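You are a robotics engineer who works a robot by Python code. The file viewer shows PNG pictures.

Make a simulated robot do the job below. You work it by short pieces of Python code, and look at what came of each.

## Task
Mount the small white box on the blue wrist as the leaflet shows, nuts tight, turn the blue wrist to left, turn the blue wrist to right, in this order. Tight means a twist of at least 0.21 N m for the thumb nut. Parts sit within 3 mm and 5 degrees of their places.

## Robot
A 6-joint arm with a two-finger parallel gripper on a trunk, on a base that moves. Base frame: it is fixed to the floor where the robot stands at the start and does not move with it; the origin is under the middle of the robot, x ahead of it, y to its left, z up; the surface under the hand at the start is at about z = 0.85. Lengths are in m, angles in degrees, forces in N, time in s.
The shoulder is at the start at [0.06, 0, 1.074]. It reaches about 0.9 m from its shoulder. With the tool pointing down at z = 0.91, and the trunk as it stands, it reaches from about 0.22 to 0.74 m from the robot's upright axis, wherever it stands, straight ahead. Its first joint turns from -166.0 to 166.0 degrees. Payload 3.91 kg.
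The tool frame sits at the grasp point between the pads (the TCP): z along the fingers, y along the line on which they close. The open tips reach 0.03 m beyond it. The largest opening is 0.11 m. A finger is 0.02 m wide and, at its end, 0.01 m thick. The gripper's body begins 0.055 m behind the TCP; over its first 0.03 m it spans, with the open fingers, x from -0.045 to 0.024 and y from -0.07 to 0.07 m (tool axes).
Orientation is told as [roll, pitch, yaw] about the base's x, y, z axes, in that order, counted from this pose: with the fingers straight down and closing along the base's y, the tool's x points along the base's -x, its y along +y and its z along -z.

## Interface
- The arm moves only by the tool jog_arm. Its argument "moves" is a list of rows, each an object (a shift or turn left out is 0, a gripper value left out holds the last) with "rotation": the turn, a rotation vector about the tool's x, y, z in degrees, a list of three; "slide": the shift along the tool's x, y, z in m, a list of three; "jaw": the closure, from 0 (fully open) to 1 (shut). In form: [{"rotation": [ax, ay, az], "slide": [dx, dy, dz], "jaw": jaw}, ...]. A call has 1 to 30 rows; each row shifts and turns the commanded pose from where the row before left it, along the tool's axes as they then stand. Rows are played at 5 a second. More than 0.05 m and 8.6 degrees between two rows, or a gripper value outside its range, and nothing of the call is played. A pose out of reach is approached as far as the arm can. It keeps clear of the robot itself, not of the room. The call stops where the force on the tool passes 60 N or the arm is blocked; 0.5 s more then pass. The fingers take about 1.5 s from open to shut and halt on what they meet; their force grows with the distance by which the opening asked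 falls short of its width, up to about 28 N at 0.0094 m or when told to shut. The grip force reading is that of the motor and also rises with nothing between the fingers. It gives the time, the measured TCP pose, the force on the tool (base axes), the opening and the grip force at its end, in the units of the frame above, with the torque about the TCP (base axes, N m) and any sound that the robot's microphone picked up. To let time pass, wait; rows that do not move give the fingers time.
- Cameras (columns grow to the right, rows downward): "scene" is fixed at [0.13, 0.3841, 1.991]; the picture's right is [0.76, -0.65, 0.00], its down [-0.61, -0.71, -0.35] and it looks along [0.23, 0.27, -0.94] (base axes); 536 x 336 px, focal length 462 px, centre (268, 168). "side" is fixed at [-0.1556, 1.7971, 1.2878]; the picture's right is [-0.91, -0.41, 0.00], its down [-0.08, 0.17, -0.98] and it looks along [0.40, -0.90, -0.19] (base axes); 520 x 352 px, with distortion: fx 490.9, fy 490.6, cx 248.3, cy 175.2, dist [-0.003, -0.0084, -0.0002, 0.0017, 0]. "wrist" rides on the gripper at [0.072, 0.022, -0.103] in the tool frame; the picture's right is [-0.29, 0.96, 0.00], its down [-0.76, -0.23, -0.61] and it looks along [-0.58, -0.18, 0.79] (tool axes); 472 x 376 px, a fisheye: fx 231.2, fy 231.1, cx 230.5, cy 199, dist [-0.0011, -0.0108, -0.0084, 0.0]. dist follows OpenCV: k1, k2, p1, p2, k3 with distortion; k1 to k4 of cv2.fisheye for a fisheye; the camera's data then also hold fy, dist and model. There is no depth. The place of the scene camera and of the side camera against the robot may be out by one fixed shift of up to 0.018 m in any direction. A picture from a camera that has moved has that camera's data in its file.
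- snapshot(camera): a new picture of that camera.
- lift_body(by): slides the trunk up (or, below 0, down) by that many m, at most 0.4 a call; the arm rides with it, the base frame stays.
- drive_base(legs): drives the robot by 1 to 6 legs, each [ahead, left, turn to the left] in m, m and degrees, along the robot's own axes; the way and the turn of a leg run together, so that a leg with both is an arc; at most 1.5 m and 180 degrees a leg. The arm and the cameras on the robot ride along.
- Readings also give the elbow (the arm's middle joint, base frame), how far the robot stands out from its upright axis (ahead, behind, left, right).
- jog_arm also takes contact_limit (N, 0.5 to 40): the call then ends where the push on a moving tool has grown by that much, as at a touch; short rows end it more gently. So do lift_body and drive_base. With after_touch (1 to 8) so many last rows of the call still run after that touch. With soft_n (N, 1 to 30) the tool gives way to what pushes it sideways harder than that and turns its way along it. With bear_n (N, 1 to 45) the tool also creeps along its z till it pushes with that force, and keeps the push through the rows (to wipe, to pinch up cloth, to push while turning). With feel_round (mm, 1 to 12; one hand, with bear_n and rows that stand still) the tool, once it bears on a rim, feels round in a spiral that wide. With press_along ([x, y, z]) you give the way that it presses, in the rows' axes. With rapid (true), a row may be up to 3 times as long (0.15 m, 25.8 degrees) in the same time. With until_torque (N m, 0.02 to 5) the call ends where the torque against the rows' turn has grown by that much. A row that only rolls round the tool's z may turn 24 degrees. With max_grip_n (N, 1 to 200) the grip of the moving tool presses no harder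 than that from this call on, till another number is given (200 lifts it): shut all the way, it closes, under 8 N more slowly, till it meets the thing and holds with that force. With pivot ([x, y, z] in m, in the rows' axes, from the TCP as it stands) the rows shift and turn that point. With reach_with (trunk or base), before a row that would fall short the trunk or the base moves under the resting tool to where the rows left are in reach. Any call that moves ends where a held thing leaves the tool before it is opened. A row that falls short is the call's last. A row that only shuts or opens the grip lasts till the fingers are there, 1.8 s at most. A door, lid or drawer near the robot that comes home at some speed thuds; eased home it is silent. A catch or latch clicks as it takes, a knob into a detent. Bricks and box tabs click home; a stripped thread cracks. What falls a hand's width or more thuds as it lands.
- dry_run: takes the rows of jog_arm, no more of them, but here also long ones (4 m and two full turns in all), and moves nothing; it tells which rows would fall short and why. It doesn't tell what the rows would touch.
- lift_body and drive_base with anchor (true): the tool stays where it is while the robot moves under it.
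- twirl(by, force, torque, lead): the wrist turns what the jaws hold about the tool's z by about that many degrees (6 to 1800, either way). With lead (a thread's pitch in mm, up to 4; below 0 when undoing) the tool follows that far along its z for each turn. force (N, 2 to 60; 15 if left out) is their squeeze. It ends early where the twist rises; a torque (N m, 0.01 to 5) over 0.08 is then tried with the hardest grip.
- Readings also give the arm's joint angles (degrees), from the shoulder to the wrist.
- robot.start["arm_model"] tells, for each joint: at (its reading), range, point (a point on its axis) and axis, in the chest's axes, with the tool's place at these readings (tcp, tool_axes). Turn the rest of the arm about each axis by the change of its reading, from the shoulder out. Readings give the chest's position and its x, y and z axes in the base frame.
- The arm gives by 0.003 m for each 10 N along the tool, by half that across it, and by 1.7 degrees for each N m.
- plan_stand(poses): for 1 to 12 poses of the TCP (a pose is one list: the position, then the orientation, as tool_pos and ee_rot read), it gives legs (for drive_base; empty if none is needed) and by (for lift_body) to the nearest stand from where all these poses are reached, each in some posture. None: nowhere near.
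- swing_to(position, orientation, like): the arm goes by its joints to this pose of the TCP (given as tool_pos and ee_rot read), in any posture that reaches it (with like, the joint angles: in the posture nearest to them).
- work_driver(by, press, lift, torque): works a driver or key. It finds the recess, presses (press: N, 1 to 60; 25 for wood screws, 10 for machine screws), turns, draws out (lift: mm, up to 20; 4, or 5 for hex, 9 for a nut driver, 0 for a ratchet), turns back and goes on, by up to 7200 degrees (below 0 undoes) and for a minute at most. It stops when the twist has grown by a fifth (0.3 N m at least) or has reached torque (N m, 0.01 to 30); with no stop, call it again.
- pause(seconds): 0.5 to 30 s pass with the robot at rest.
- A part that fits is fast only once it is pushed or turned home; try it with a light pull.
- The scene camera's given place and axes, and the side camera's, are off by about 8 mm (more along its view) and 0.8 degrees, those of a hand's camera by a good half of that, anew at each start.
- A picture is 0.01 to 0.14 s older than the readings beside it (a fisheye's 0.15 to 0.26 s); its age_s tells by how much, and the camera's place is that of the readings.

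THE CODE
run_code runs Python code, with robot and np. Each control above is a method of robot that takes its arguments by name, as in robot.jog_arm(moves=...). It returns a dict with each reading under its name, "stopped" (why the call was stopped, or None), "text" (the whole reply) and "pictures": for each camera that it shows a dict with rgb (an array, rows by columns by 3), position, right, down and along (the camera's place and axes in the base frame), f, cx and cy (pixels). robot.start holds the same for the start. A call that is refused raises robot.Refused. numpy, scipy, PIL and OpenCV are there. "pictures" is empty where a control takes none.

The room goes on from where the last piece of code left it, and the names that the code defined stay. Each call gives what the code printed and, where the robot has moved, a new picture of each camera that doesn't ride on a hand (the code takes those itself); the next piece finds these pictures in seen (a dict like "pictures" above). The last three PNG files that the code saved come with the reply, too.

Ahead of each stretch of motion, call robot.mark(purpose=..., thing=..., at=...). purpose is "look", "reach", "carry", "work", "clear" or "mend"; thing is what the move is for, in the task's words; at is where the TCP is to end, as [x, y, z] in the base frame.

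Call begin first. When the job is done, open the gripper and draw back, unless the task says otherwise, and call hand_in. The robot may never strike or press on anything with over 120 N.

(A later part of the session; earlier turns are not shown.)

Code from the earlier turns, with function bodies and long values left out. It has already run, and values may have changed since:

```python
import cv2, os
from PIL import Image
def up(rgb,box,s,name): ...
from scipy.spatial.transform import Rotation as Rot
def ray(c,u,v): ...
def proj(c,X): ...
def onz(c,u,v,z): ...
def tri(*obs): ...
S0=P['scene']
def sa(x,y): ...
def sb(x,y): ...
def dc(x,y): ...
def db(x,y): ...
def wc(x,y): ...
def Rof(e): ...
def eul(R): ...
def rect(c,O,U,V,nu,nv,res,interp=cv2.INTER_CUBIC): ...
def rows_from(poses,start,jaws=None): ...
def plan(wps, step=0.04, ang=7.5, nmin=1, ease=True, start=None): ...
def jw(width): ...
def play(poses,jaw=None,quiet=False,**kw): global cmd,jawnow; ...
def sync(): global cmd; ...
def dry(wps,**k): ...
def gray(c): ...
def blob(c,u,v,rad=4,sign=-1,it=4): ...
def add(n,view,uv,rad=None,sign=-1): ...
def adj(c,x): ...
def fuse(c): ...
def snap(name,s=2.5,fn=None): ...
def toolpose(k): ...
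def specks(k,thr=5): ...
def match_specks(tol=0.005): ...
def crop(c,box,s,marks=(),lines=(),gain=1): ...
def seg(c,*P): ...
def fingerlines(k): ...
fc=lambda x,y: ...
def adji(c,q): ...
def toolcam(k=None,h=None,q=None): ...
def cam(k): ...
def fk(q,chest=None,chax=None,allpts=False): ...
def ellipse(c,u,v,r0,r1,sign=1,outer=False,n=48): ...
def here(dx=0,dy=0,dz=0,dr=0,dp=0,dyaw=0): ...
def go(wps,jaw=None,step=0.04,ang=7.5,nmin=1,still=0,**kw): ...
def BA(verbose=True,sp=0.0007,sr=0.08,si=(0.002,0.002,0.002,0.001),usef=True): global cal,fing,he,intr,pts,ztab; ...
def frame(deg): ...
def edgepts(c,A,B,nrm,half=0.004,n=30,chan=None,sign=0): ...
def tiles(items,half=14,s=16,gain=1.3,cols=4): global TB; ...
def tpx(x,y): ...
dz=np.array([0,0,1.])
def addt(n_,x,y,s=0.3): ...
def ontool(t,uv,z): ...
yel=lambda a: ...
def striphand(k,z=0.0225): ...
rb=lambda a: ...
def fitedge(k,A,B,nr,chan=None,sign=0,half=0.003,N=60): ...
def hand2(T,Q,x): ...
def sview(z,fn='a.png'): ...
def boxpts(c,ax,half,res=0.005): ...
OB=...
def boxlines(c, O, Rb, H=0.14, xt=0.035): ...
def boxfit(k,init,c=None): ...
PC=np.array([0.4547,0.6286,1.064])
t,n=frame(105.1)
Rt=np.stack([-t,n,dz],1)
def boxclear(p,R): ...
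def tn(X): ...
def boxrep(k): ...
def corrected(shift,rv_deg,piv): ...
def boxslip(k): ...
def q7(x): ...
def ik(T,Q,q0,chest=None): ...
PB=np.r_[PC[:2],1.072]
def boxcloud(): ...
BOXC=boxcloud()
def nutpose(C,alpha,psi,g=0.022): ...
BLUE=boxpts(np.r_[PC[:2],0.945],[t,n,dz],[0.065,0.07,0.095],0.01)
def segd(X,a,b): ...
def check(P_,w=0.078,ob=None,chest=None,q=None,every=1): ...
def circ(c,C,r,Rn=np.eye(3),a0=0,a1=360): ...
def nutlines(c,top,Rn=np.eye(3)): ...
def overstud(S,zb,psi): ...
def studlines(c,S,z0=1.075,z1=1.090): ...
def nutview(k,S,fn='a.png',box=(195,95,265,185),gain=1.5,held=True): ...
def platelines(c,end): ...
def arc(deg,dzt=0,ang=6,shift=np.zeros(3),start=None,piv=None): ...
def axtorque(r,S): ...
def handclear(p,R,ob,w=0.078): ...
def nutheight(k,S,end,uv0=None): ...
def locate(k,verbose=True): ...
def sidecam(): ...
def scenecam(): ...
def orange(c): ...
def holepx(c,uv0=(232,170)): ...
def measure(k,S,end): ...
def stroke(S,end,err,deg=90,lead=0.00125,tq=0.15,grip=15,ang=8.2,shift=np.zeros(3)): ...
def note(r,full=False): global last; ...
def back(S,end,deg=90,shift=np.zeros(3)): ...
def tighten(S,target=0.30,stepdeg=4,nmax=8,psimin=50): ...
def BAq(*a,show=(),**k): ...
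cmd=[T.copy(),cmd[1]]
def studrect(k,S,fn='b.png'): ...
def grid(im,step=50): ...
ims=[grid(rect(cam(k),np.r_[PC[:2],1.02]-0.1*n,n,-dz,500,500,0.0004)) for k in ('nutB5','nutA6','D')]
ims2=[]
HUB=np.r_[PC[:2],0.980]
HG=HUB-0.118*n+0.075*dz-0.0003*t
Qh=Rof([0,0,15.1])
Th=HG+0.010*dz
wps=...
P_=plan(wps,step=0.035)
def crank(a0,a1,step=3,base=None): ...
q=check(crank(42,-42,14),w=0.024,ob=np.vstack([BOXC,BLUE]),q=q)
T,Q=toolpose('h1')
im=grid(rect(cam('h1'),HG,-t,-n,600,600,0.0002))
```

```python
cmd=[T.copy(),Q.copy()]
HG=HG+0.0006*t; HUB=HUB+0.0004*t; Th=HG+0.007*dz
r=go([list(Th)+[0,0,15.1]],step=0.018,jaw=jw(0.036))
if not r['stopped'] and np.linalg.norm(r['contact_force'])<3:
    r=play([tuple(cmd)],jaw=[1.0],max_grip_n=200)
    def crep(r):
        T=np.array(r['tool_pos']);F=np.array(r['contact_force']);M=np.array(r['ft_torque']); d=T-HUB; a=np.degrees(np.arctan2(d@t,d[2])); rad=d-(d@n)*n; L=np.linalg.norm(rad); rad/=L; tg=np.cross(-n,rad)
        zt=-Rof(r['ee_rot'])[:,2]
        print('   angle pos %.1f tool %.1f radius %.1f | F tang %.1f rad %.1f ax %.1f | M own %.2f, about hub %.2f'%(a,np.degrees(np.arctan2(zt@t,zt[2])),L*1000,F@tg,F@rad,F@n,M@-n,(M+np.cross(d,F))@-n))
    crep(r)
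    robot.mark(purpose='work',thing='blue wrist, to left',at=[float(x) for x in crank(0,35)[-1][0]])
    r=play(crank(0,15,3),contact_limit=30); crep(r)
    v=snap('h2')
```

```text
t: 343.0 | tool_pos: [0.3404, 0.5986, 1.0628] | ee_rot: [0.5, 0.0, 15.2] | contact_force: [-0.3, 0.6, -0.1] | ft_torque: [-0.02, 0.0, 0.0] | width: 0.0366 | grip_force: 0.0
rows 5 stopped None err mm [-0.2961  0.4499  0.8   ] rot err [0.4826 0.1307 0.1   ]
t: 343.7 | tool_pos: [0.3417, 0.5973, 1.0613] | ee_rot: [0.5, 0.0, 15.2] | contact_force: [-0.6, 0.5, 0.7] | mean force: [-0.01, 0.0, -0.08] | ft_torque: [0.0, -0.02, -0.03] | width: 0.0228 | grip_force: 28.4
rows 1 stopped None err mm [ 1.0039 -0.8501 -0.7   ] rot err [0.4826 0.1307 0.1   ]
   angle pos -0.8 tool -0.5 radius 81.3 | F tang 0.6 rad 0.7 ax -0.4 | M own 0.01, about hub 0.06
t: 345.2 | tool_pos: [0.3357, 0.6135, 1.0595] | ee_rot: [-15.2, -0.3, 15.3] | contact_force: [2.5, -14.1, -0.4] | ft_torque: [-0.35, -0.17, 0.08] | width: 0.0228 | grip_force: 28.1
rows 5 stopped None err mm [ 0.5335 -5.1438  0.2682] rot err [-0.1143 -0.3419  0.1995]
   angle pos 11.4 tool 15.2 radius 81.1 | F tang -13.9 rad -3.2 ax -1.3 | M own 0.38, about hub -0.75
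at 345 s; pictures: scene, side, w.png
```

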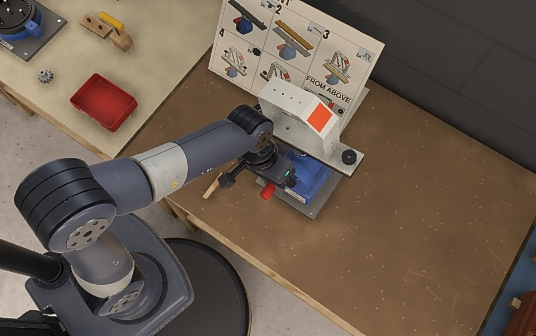

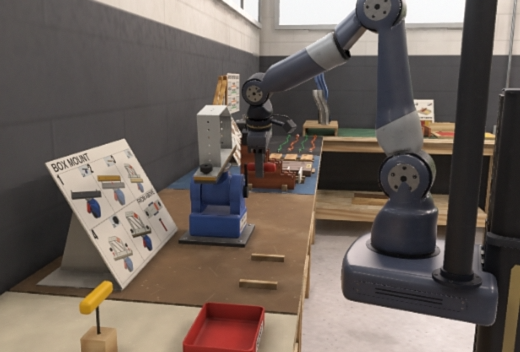

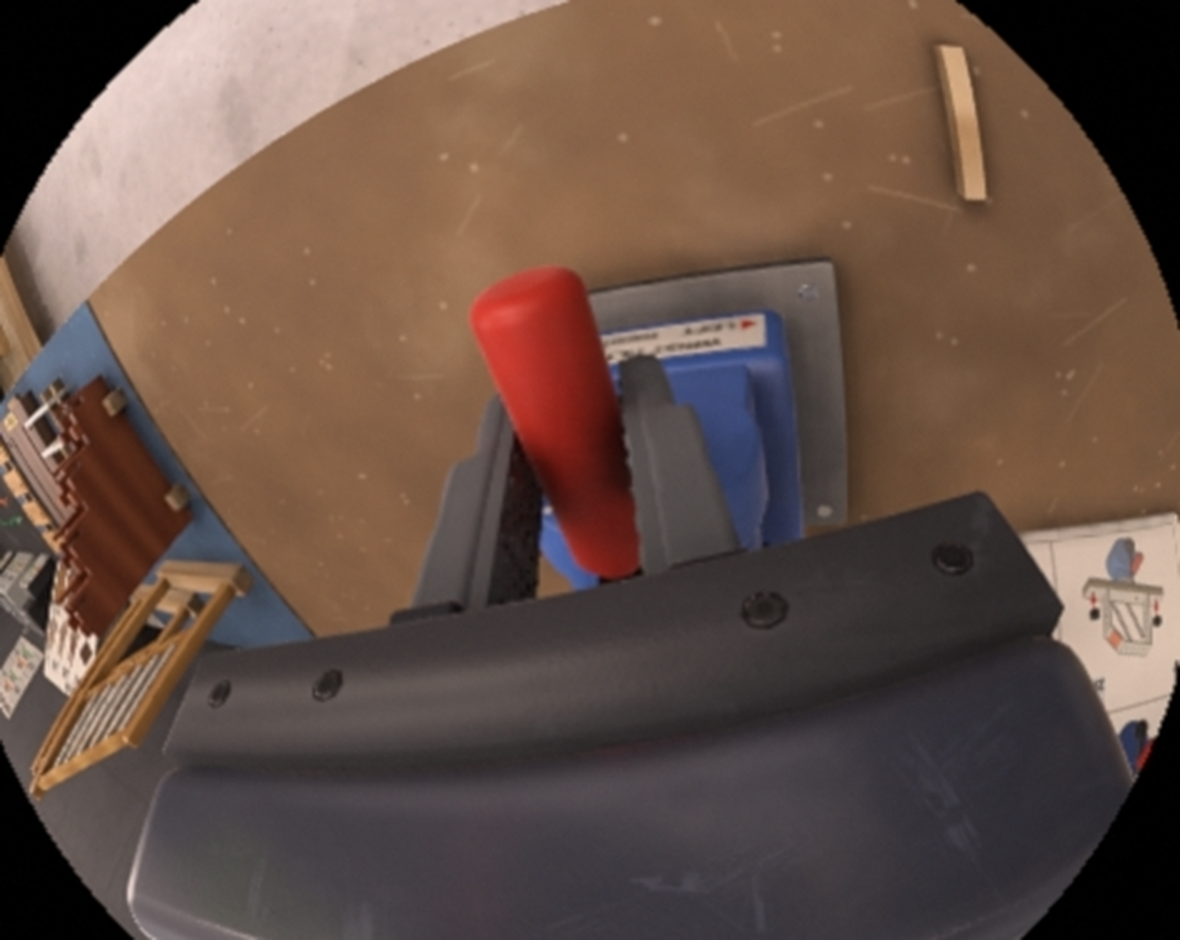

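```python
def tilt(a): return Rot.from_rotvec(-n*np.radians(a)).as_matrix()
def wristangle():
    c=scenecam(); uv=np.array(orange(c)); X=np.r_[PC[:2],1.192]-0.0494*t-0.0006*n
    A=np.arange(-50,50,0.05); e=np.array([np.linalg.norm(proj(c,HUB+tilt(a)@(X-HUB))[0]-uv) for a in A]); print('   wrist angle by orange patch %.1f (res %.2f px)'%(A[e.argmin()],e.min())); return A[e.argmin()]
def turn(a0,a1,step=3,still=0,**kw):
    global cmd
    cmd=list(crank(a0-1,a0,3)[-1]); P_=crank(a0,a1,step); r=play(P_+[P_[-1]]*still,**kw); crep(r); return r
def overlay(a,fn='a.png'):
    O=HUB+tilt(a)@(PB+0.0006*dz-HUB); R=tilt(a)@Rt; s=scenecam(); d=sidecam()
    Image.fromarray(np.hstack([crop(s,(225,50,400,225),5,lines=boxlines(s,O,R,xt=0.025)),crop(d,(150,85,325,260),5,lines=boxlines(d,O,R,xt=0.025))])).save(fn)
wristangle()
r=turn(15,35,2.5,still=1,contact_limit=14); a=wristangle(); overlay(a); v=snap('h3')
```

```text
wrist angle by orange patch 10.4 (res 0.08 px)
t: 347.3 | tool_pos: [0.3288, 0.6421, 1.0477] | ee_rot: [-35.0, -0.2, 15.4] | contact_force: [5.1, -5.6, -0.1] | ft_torque: [-0.27, -0.17, 0.01] | width: 0.0228 | grip_force: 27.5
rows 9 stopped None err mm [ 0.361  -1.4769  0.4722] rot err [ 0.0526 -0.193   0.3   ]
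   angle pos 33.9 tool 35.0 radius 81.5 | F tang -5.5 rad -3.8 ax 3.5 | M own 0.30, about hub -0.15
   wrist angle by orange patch 33.0 (res 0.13 px)
at 347 s; pictures: scene, side, a.png, w.png
```

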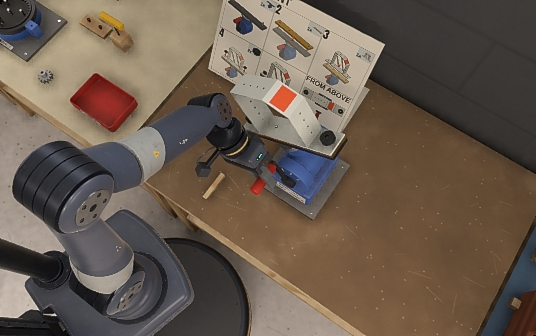

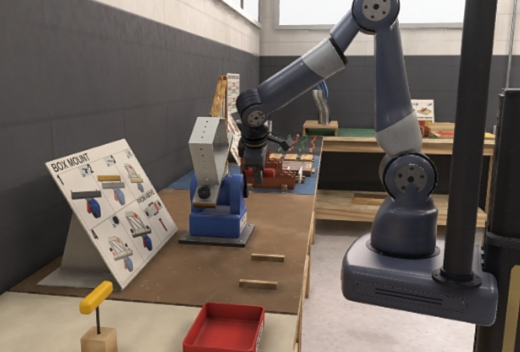

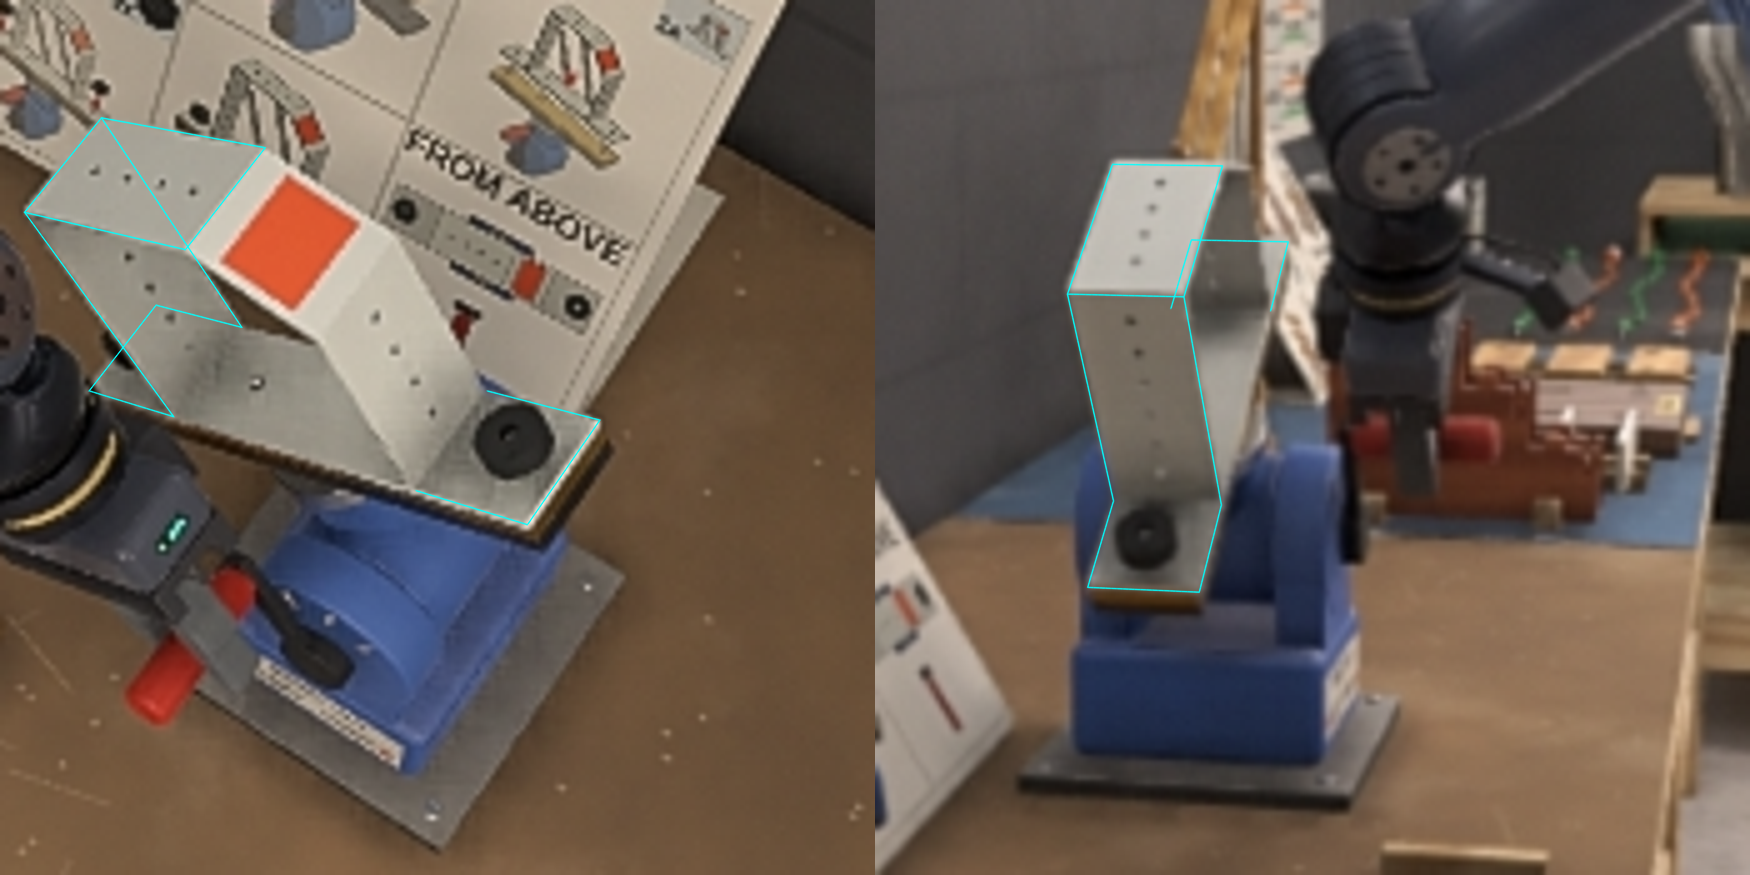

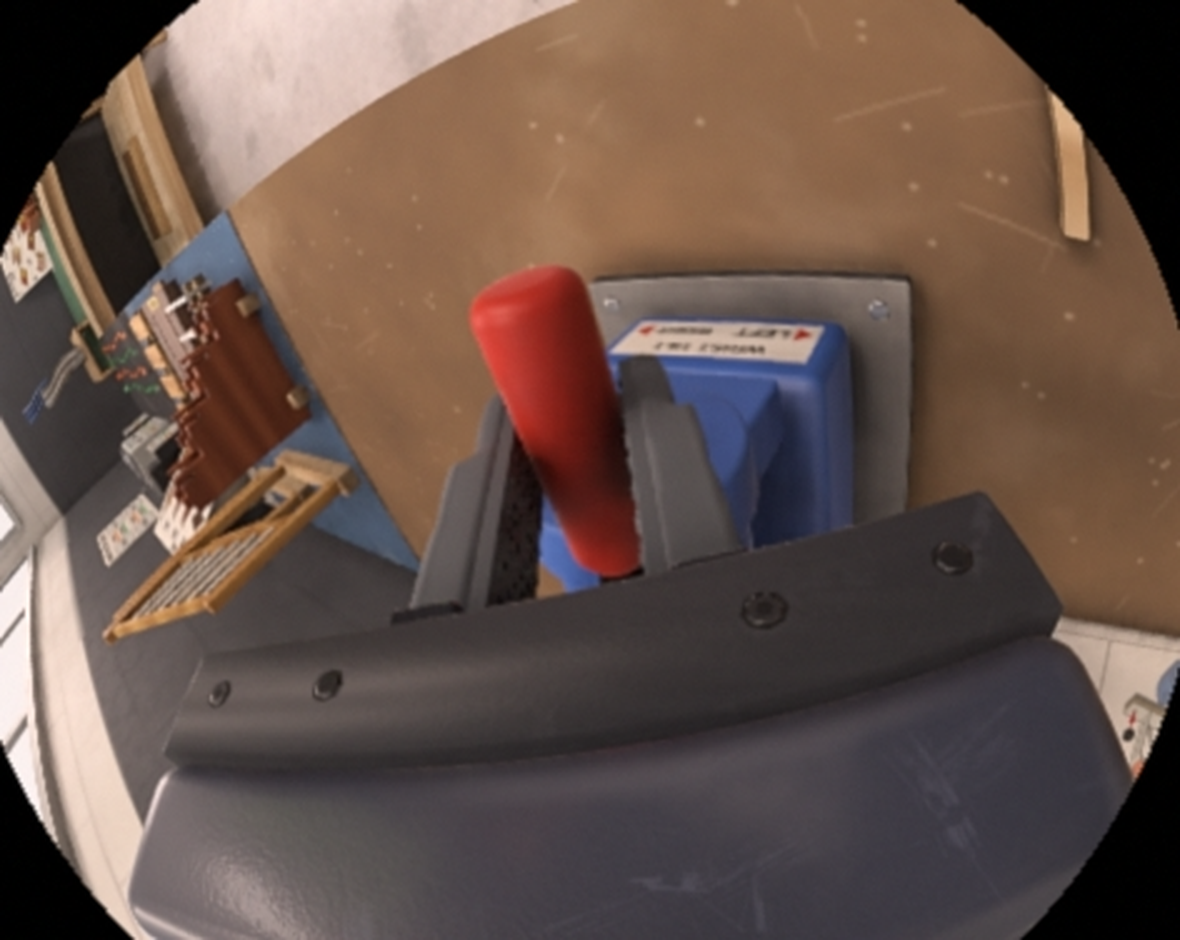

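```python
r=turn(35,38,1,still=2,contact_limit=8); a=wristangle(); overlay(a)
```

```text
t: 348.5 | tool_pos: [0.3284, 0.645, 1.046] | ee_rot: [-37.5, 0.0, 15.1] | contact_force: [3.3, -9.6, 5.3] | mean force: [3.6, -8.97, 5.12] | ft_torque: [0.13, 0.07, 0.04] | width: 0.0228 | grip_force: 28.1
rows 5 stopped None err mm [ 0.8608 -1.9117  1.3216] rot err [ 0.4827  0.1303 -0.    ]
   angle pos 36.2 tool 37.5 radius 81.8 | F tang -11.3 rad -1.7 ax 0.7 | M own -0.14, about hub -1.07
   wrist angle by orange patch 35.1 (res 0.15 px)
at 349 s; pictures: scene, side, a.png
```

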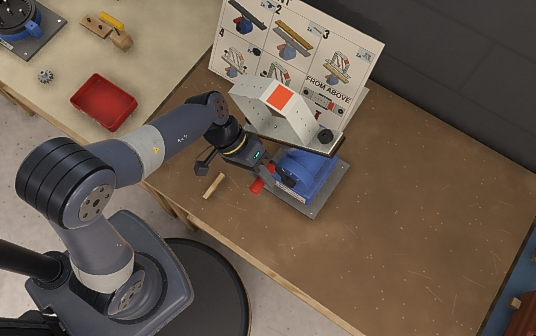

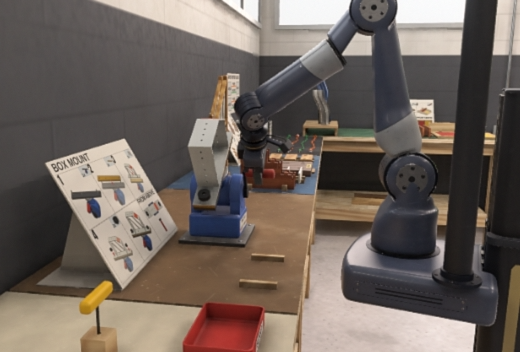

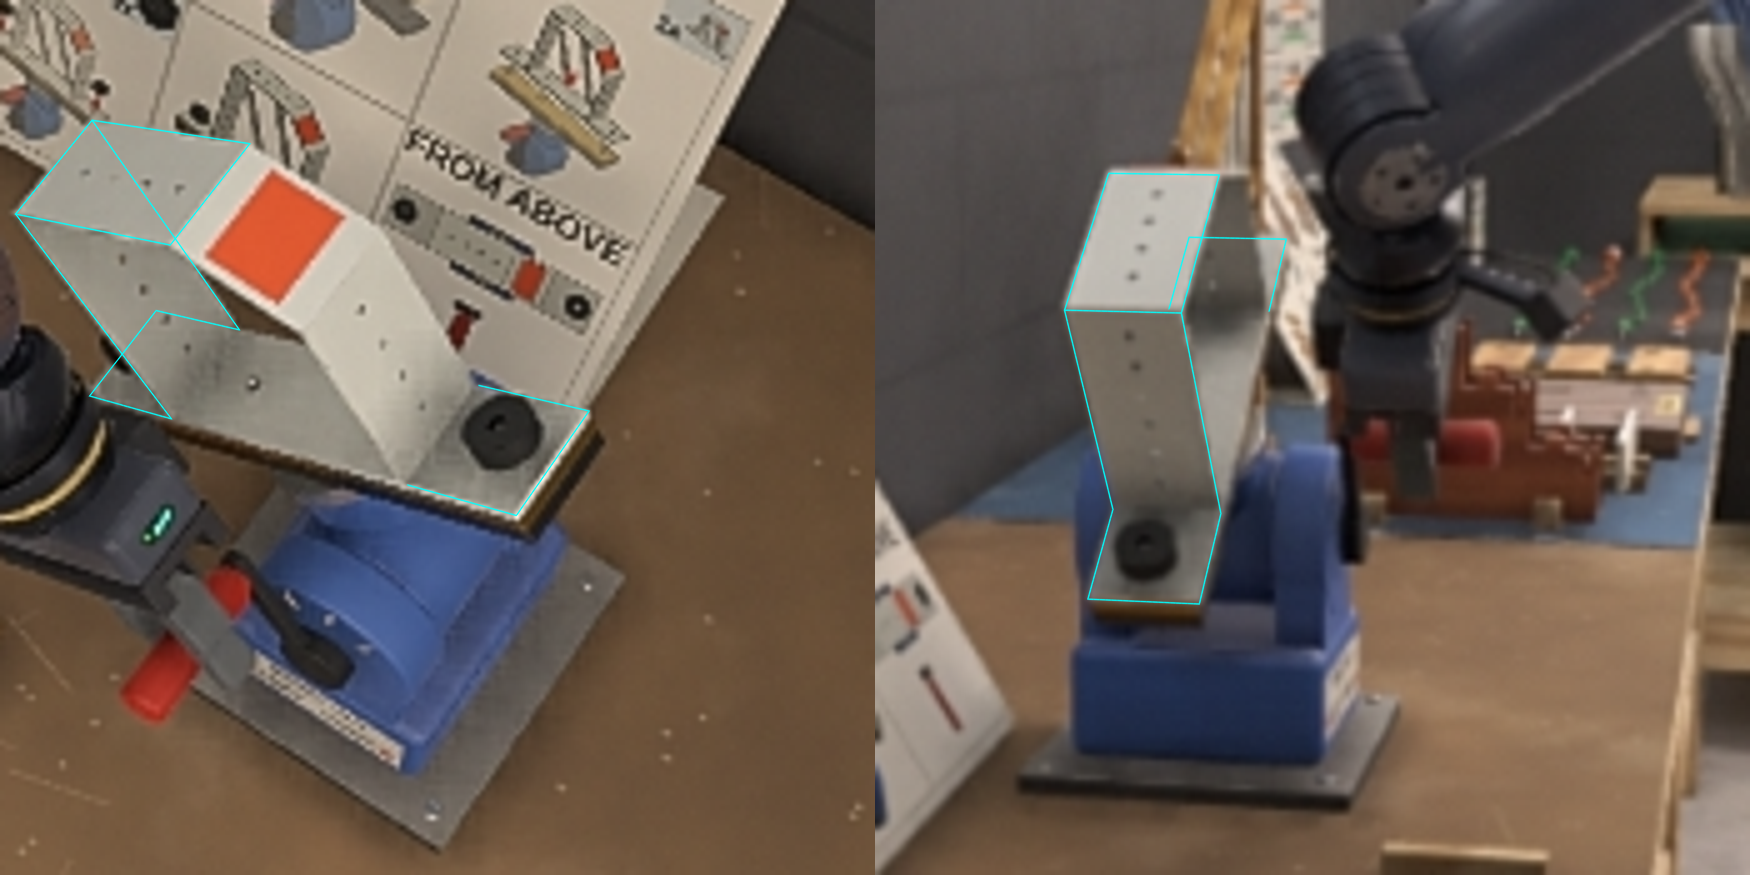

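```python
r=note(robot.pause(seconds=1.5)); wristangle()
robot.mark(purpose='work',thing='blue wrist, to right',at=[float(x) for x in crank(0,-35)[-1][0]])
cmd=list(crank(37,38)[-1]); P_=crank(38,33,1.7)+crank(33,-27,3.5)+crank(-27,-32,2)
r=play(P_); crep(r); a=wristangle(); 
def overlay(a,fn='a.png'):
    O=HUB+tilt(a)@(PB+0.0006*dz-HUB); R=tilt(a)@Rt; s=scenecam(); d=sidecam()
    Image.fromarray(np.hstack([crop(s,(235,70,410,245),5,lines=boxlines(s,O,R,xt=0.025)),crop(d,(150,85,325,260),5,lines=boxlines(d,O,R,xt=0.025))])).save(fn)
overlay(a)
```

```text
t: 350.0 | tool_pos: [0.3284, 0.645, 1.046] | ee_rot: [-37.5, 0.0, 15.1] | contact_force: [4.3, -9.6, 5.7] | mean force: [3.37, -9.57, 5.18] | ft_torque: [0.14, -0.01, 0.05] | width: 0.0228 | grip_force: 28.3
   wrist angle by orange patch 35.1 (res 0.17 px)
t: 355.1 | tool_pos: [0.3522, 0.5597, 1.051] | ee_rot: [33.2, 0.0, 14.9] | contact_force: [-2.0, 6.0, 1.2] | ft_torque: [0.37, 0.1, 0.0] | width: 0.0228 | grip_force: 28.1
rows 24 stopped None err mm [0.1881 3.4883 1.513 ] rot err [ 1.1591  0.3106 -0.2   ]
   angle pos -29.5 tool -33.2 radius 81.6 | F tang 6.1 rad -2.1 ax -0.4 | M own -0.38, about hub 0.11
   wrist angle by orange patch -30.1 (res 0.30 px)
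at 355 s; pictures: scene, side, a.png
```

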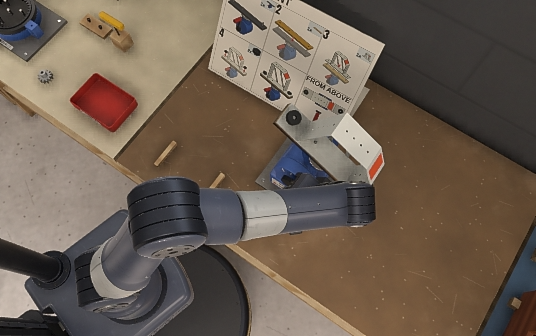

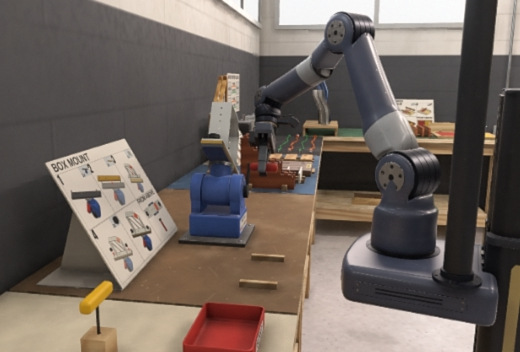

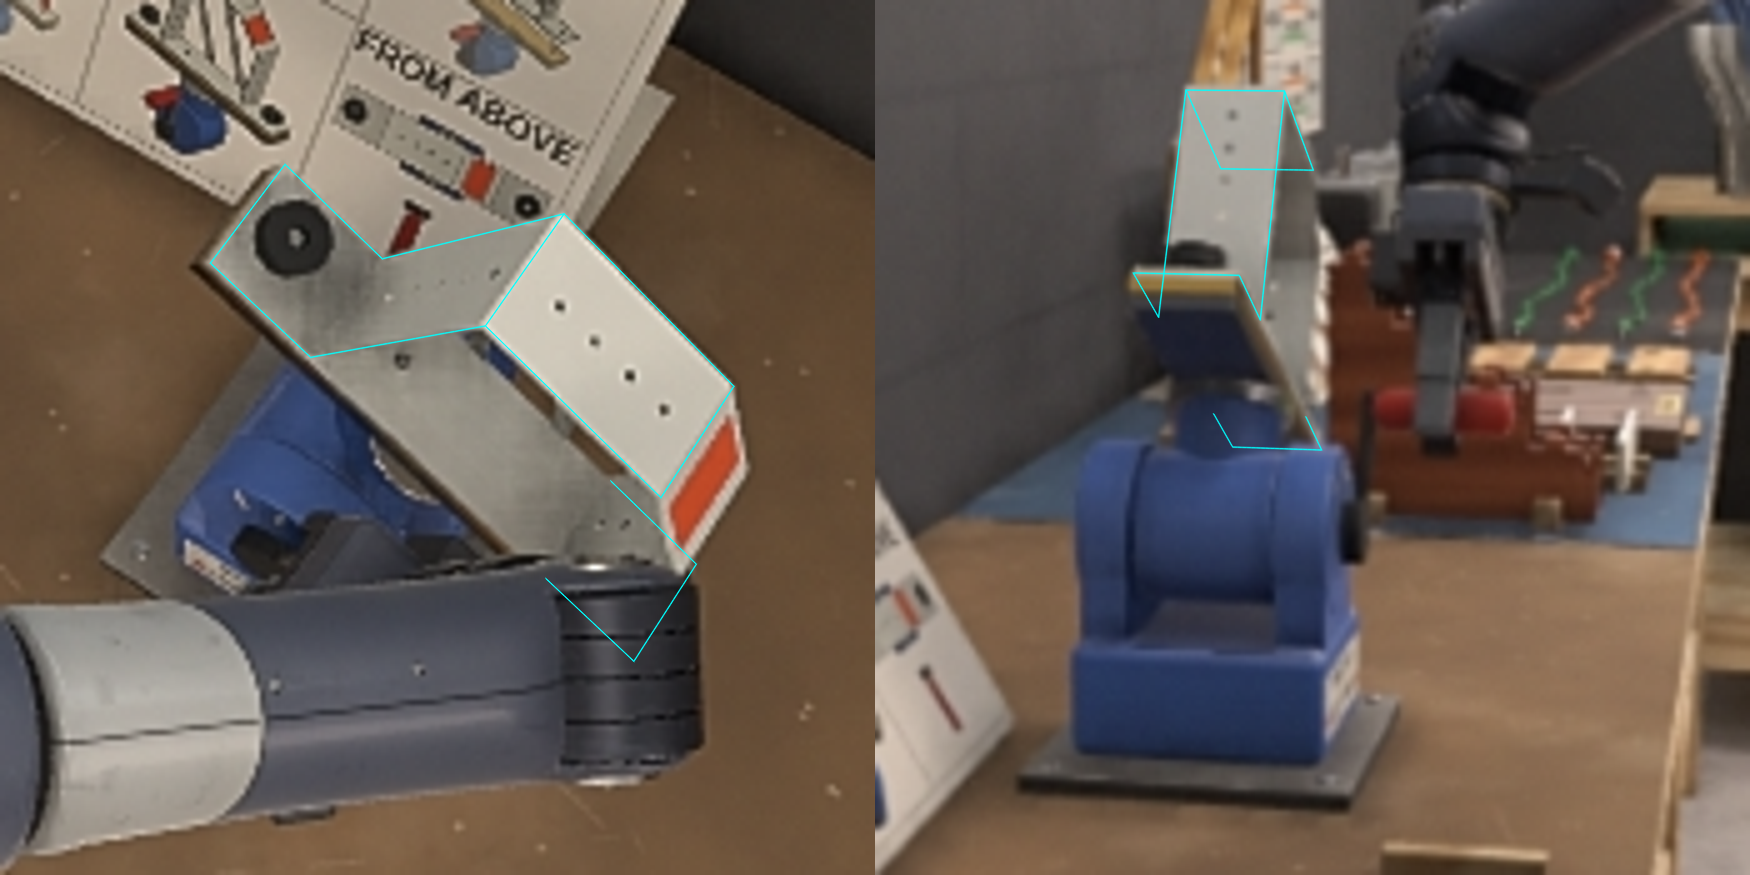

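```python
r=turn(-32,-38,1.2,still=2,contact_limit=8); a=wristangle(); overlay(a)
```

```text
t: 356.7 | tool_pos: [0.3528, 0.5528, 1.0461] | ee_rot: [38.3, 0.1, 15.1] | contact_force: [-0.7, 9.7, 4.2] | mean force: [-2.47, 9.92, 4.45] | ft_torque: [-0.05, 0.05, 0.02] | width: 0.0228 | grip_force: 28.3
rows 7 stopped None err mm [-1.0419  3.3706  1.5447] rot err [ 0.2636  0.1747 -0.0003]
   angle pos -35.4 tool -38.3 radius 81.1 | F tang 10.2 rad -2.1 ax 1.9 | M own 0.04, about hub 0.86
   wrist angle by orange patch -35.5 (res 0.28 px)
at 357 s; pictures: scene, side, a.png
```

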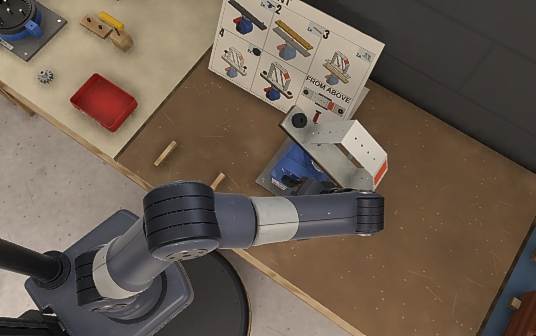

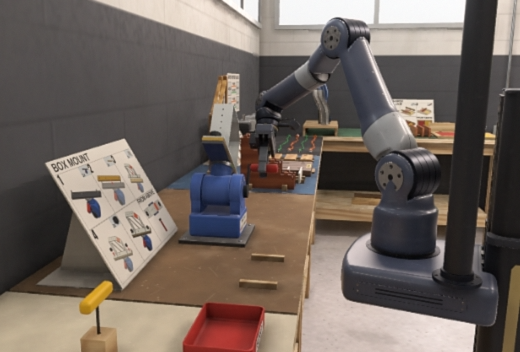

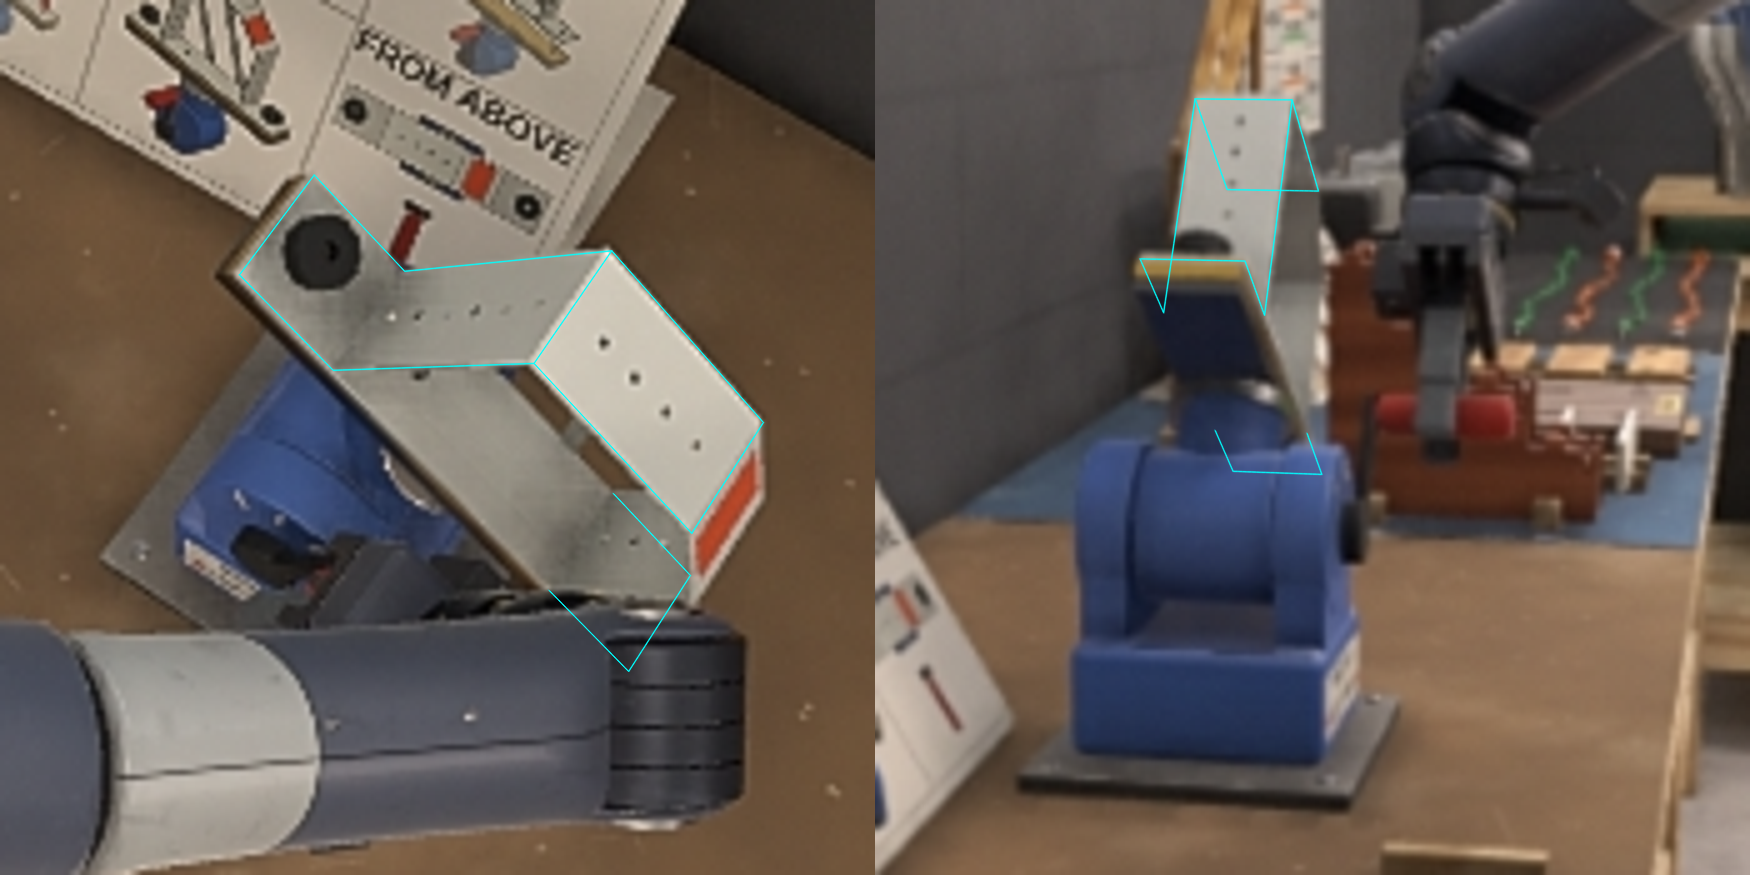

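```python
cmd=list(crank(-37,-38)[-1])
wps=[list(cmd[0]-0.05*cmd[1][:,2]-0.012*n)+[36,0,15.1],[0.265,0.47,1.17,20,0,15.1]]
P_=plan(wps,step=0.03); TB_=HUB+(np.vstack([BOXC,OB])-HUB)@tilt(-35).T
check(P_,w=0.05,ob=np.vstack([TB_,BLUE])); dr=robot.dry_run(moves=rows_from(P_,cmd))['text']; print(dr)
robot.mark(purpose='clear',thing='blue wrist',at=[0.265,0.47,1.17])
r=play([tuple(cmd)]+P_+[P_[-1]]*2,jaw=[jw(0.05)]*3+[0.0]*len(P_))
a=wristangle(); overlay(a); v=snap('end')
s=scenecam(); Image.fromarray(np.hstack([crop(S0,(0,0,536,336),1.7),crop(s,(0,0,536,336),1.7)])).save('b.png')
```

```text
0 [0.354 0.542 1.053] [ 30  38  76  26  94 -49] 0.00 hand [  8  17  47 101  47] arm [265 206  68]
1 [0.352 0.526 1.071] [ 31  37  73  25  97 -49] 0.00 hand [  7  19  53 124  53] arm [268 213  87]
2 [0.348 0.51  1.094] [ 33  36  71  23 100 -49] 0.00 hand [ 26  31  61 153  67] arm [273 225 113]
3 [0.335 0.496 1.116] [ 34  33  70  21 102 -50] 0.00 hand [ 49  52  77 180  91] arm [282 244 141]
4 [0.316 0.485 1.135] [ 36  29  71  18 102 -51] 0.00 hand [ 67  72  98 204 117] arm [292 267 168]
5 [0.294 0.476 1.152] [ 37  25  74  15 102 -52] 0.00 hand [ 86  92 122 227 143] arm [301 293 194]
6 [0.275 0.472 1.164] [ 38  21  76  13 101 -53] 0.00 hand [103 110 143 245 164] arm [305 315 213]
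7 [0.265 0.47  1.17 ] [ 39  19  77  12 100 -54] 0.00 hand [111 119 154 253 174] arm [307 327 222]
every row is in reach
t: 360.4 | tool_pos: [0.265, 0.4678, 1.1704] | ee_rot: [20.5, -0.1, 15.0] | contact_force: [0.2, -0.3, -0.1] | mean force: [-0.06, 0.02, 0.67] | ft_torque: [-0.02, -0.04, 0.0] | width: 0.11 | grip_force: 0.0
rows 11 stopped None err mm [ 0.  -2.2  0.4] rot err [ 0.5088  0.0333 -0.0996]
   wrist angle by orange patch -35.6 (res 0.04 px)
at 360 s; pictures: scene, side, a.png, w.png, b.png
```

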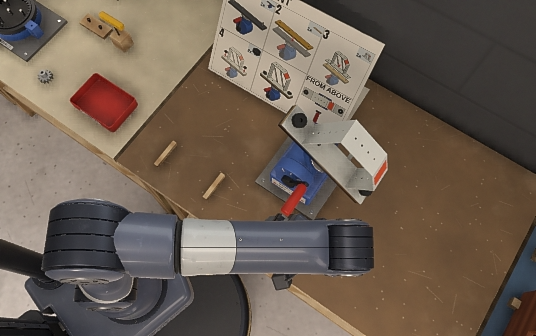

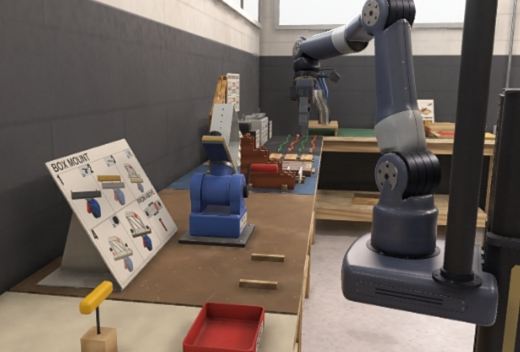

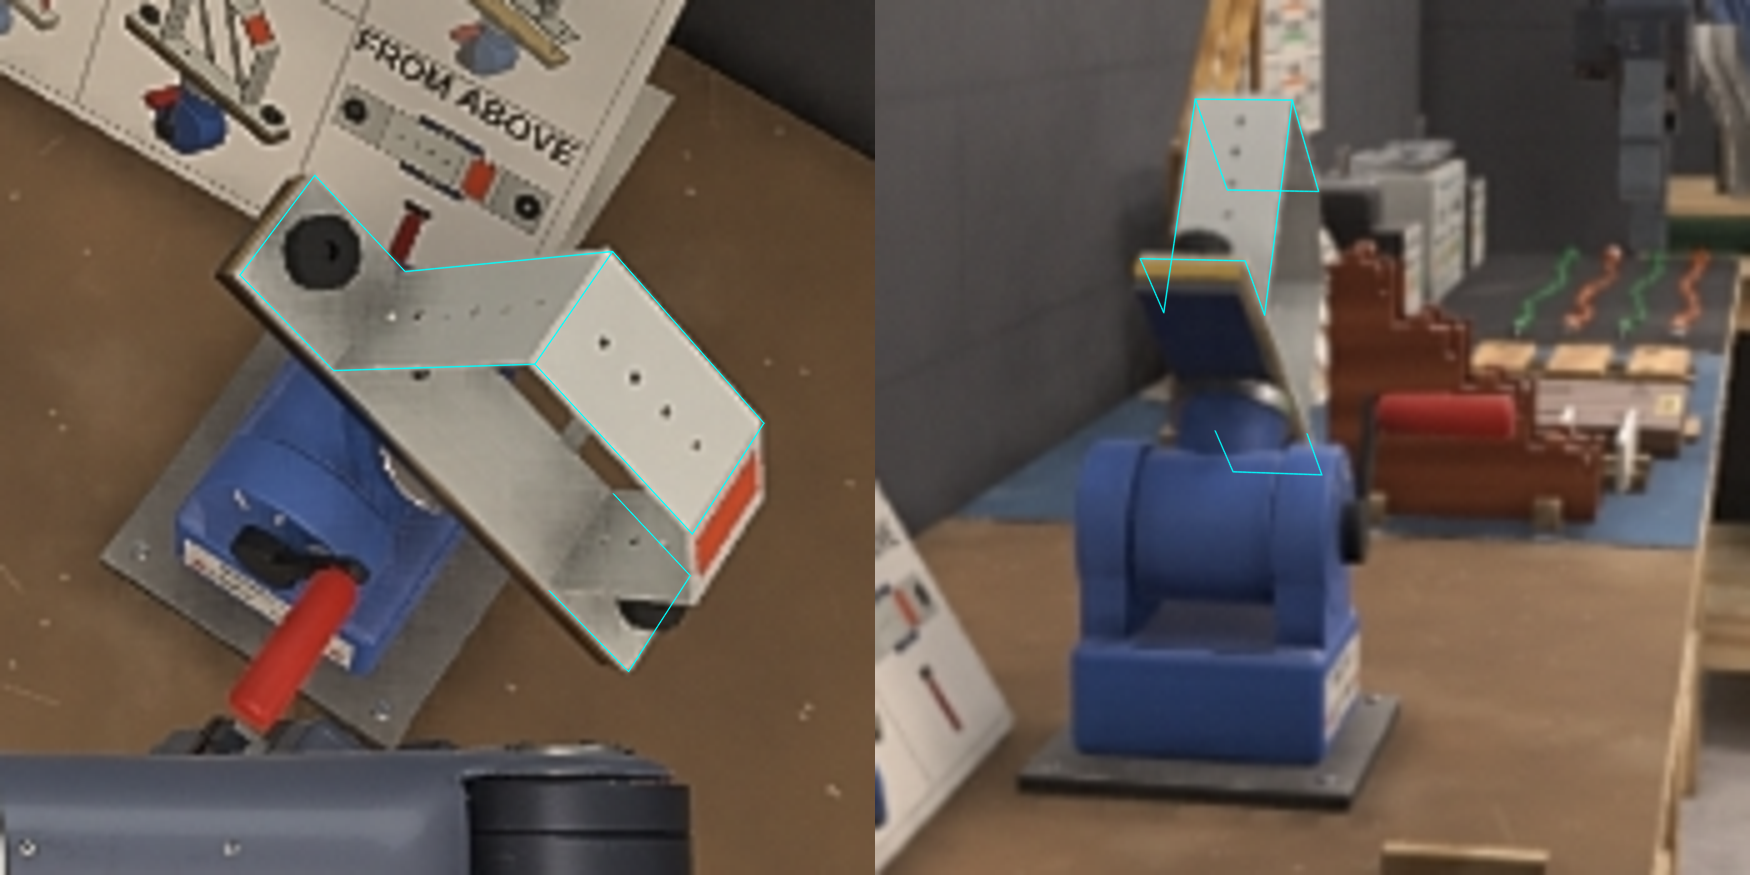

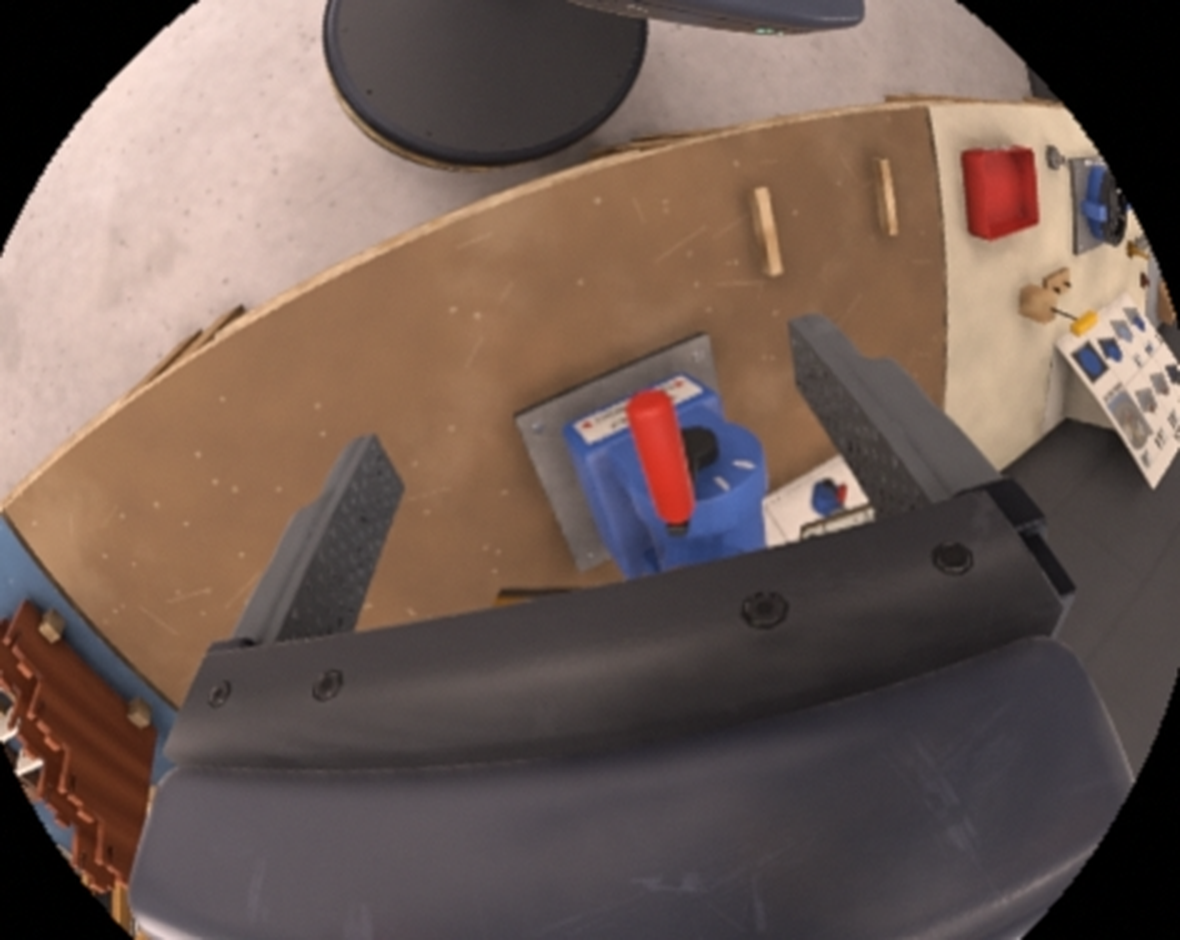

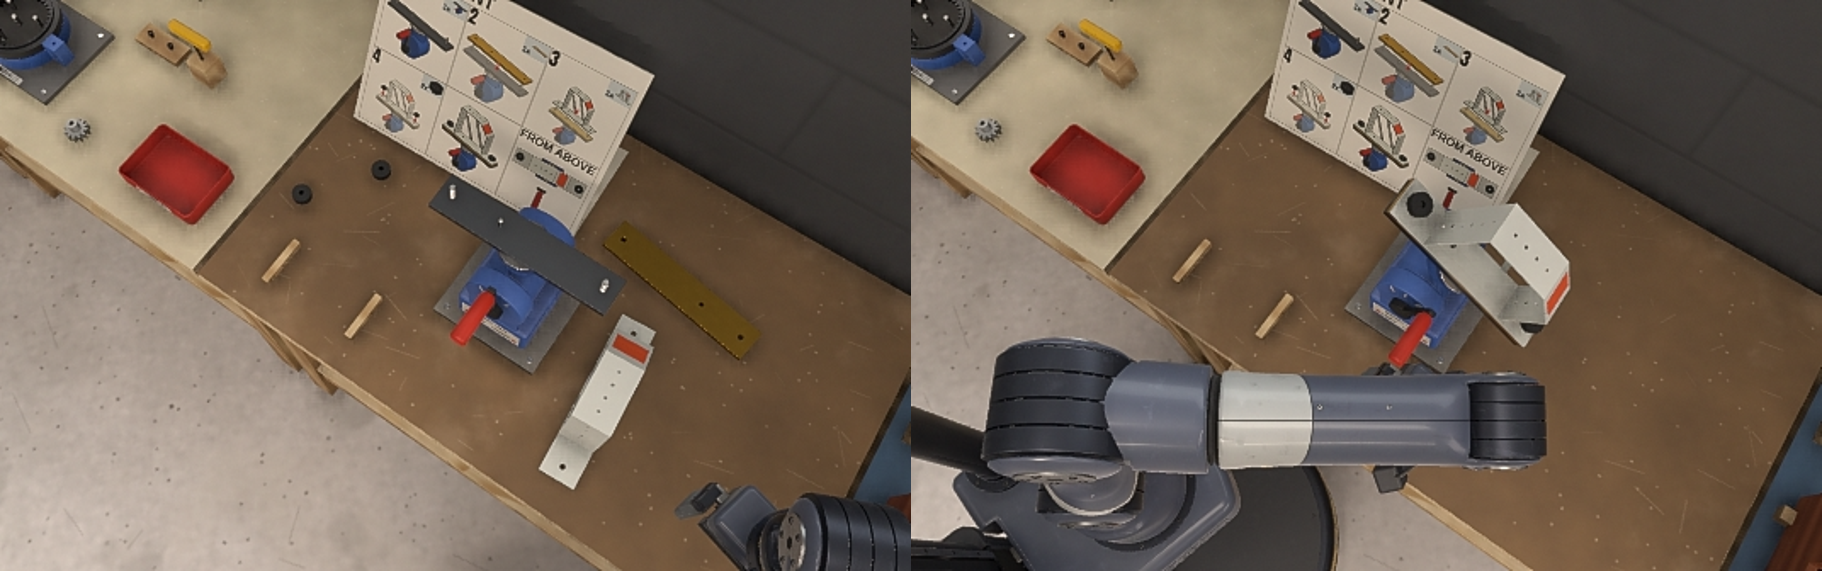

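Request:
hand_in()

```text
Handed in.
```

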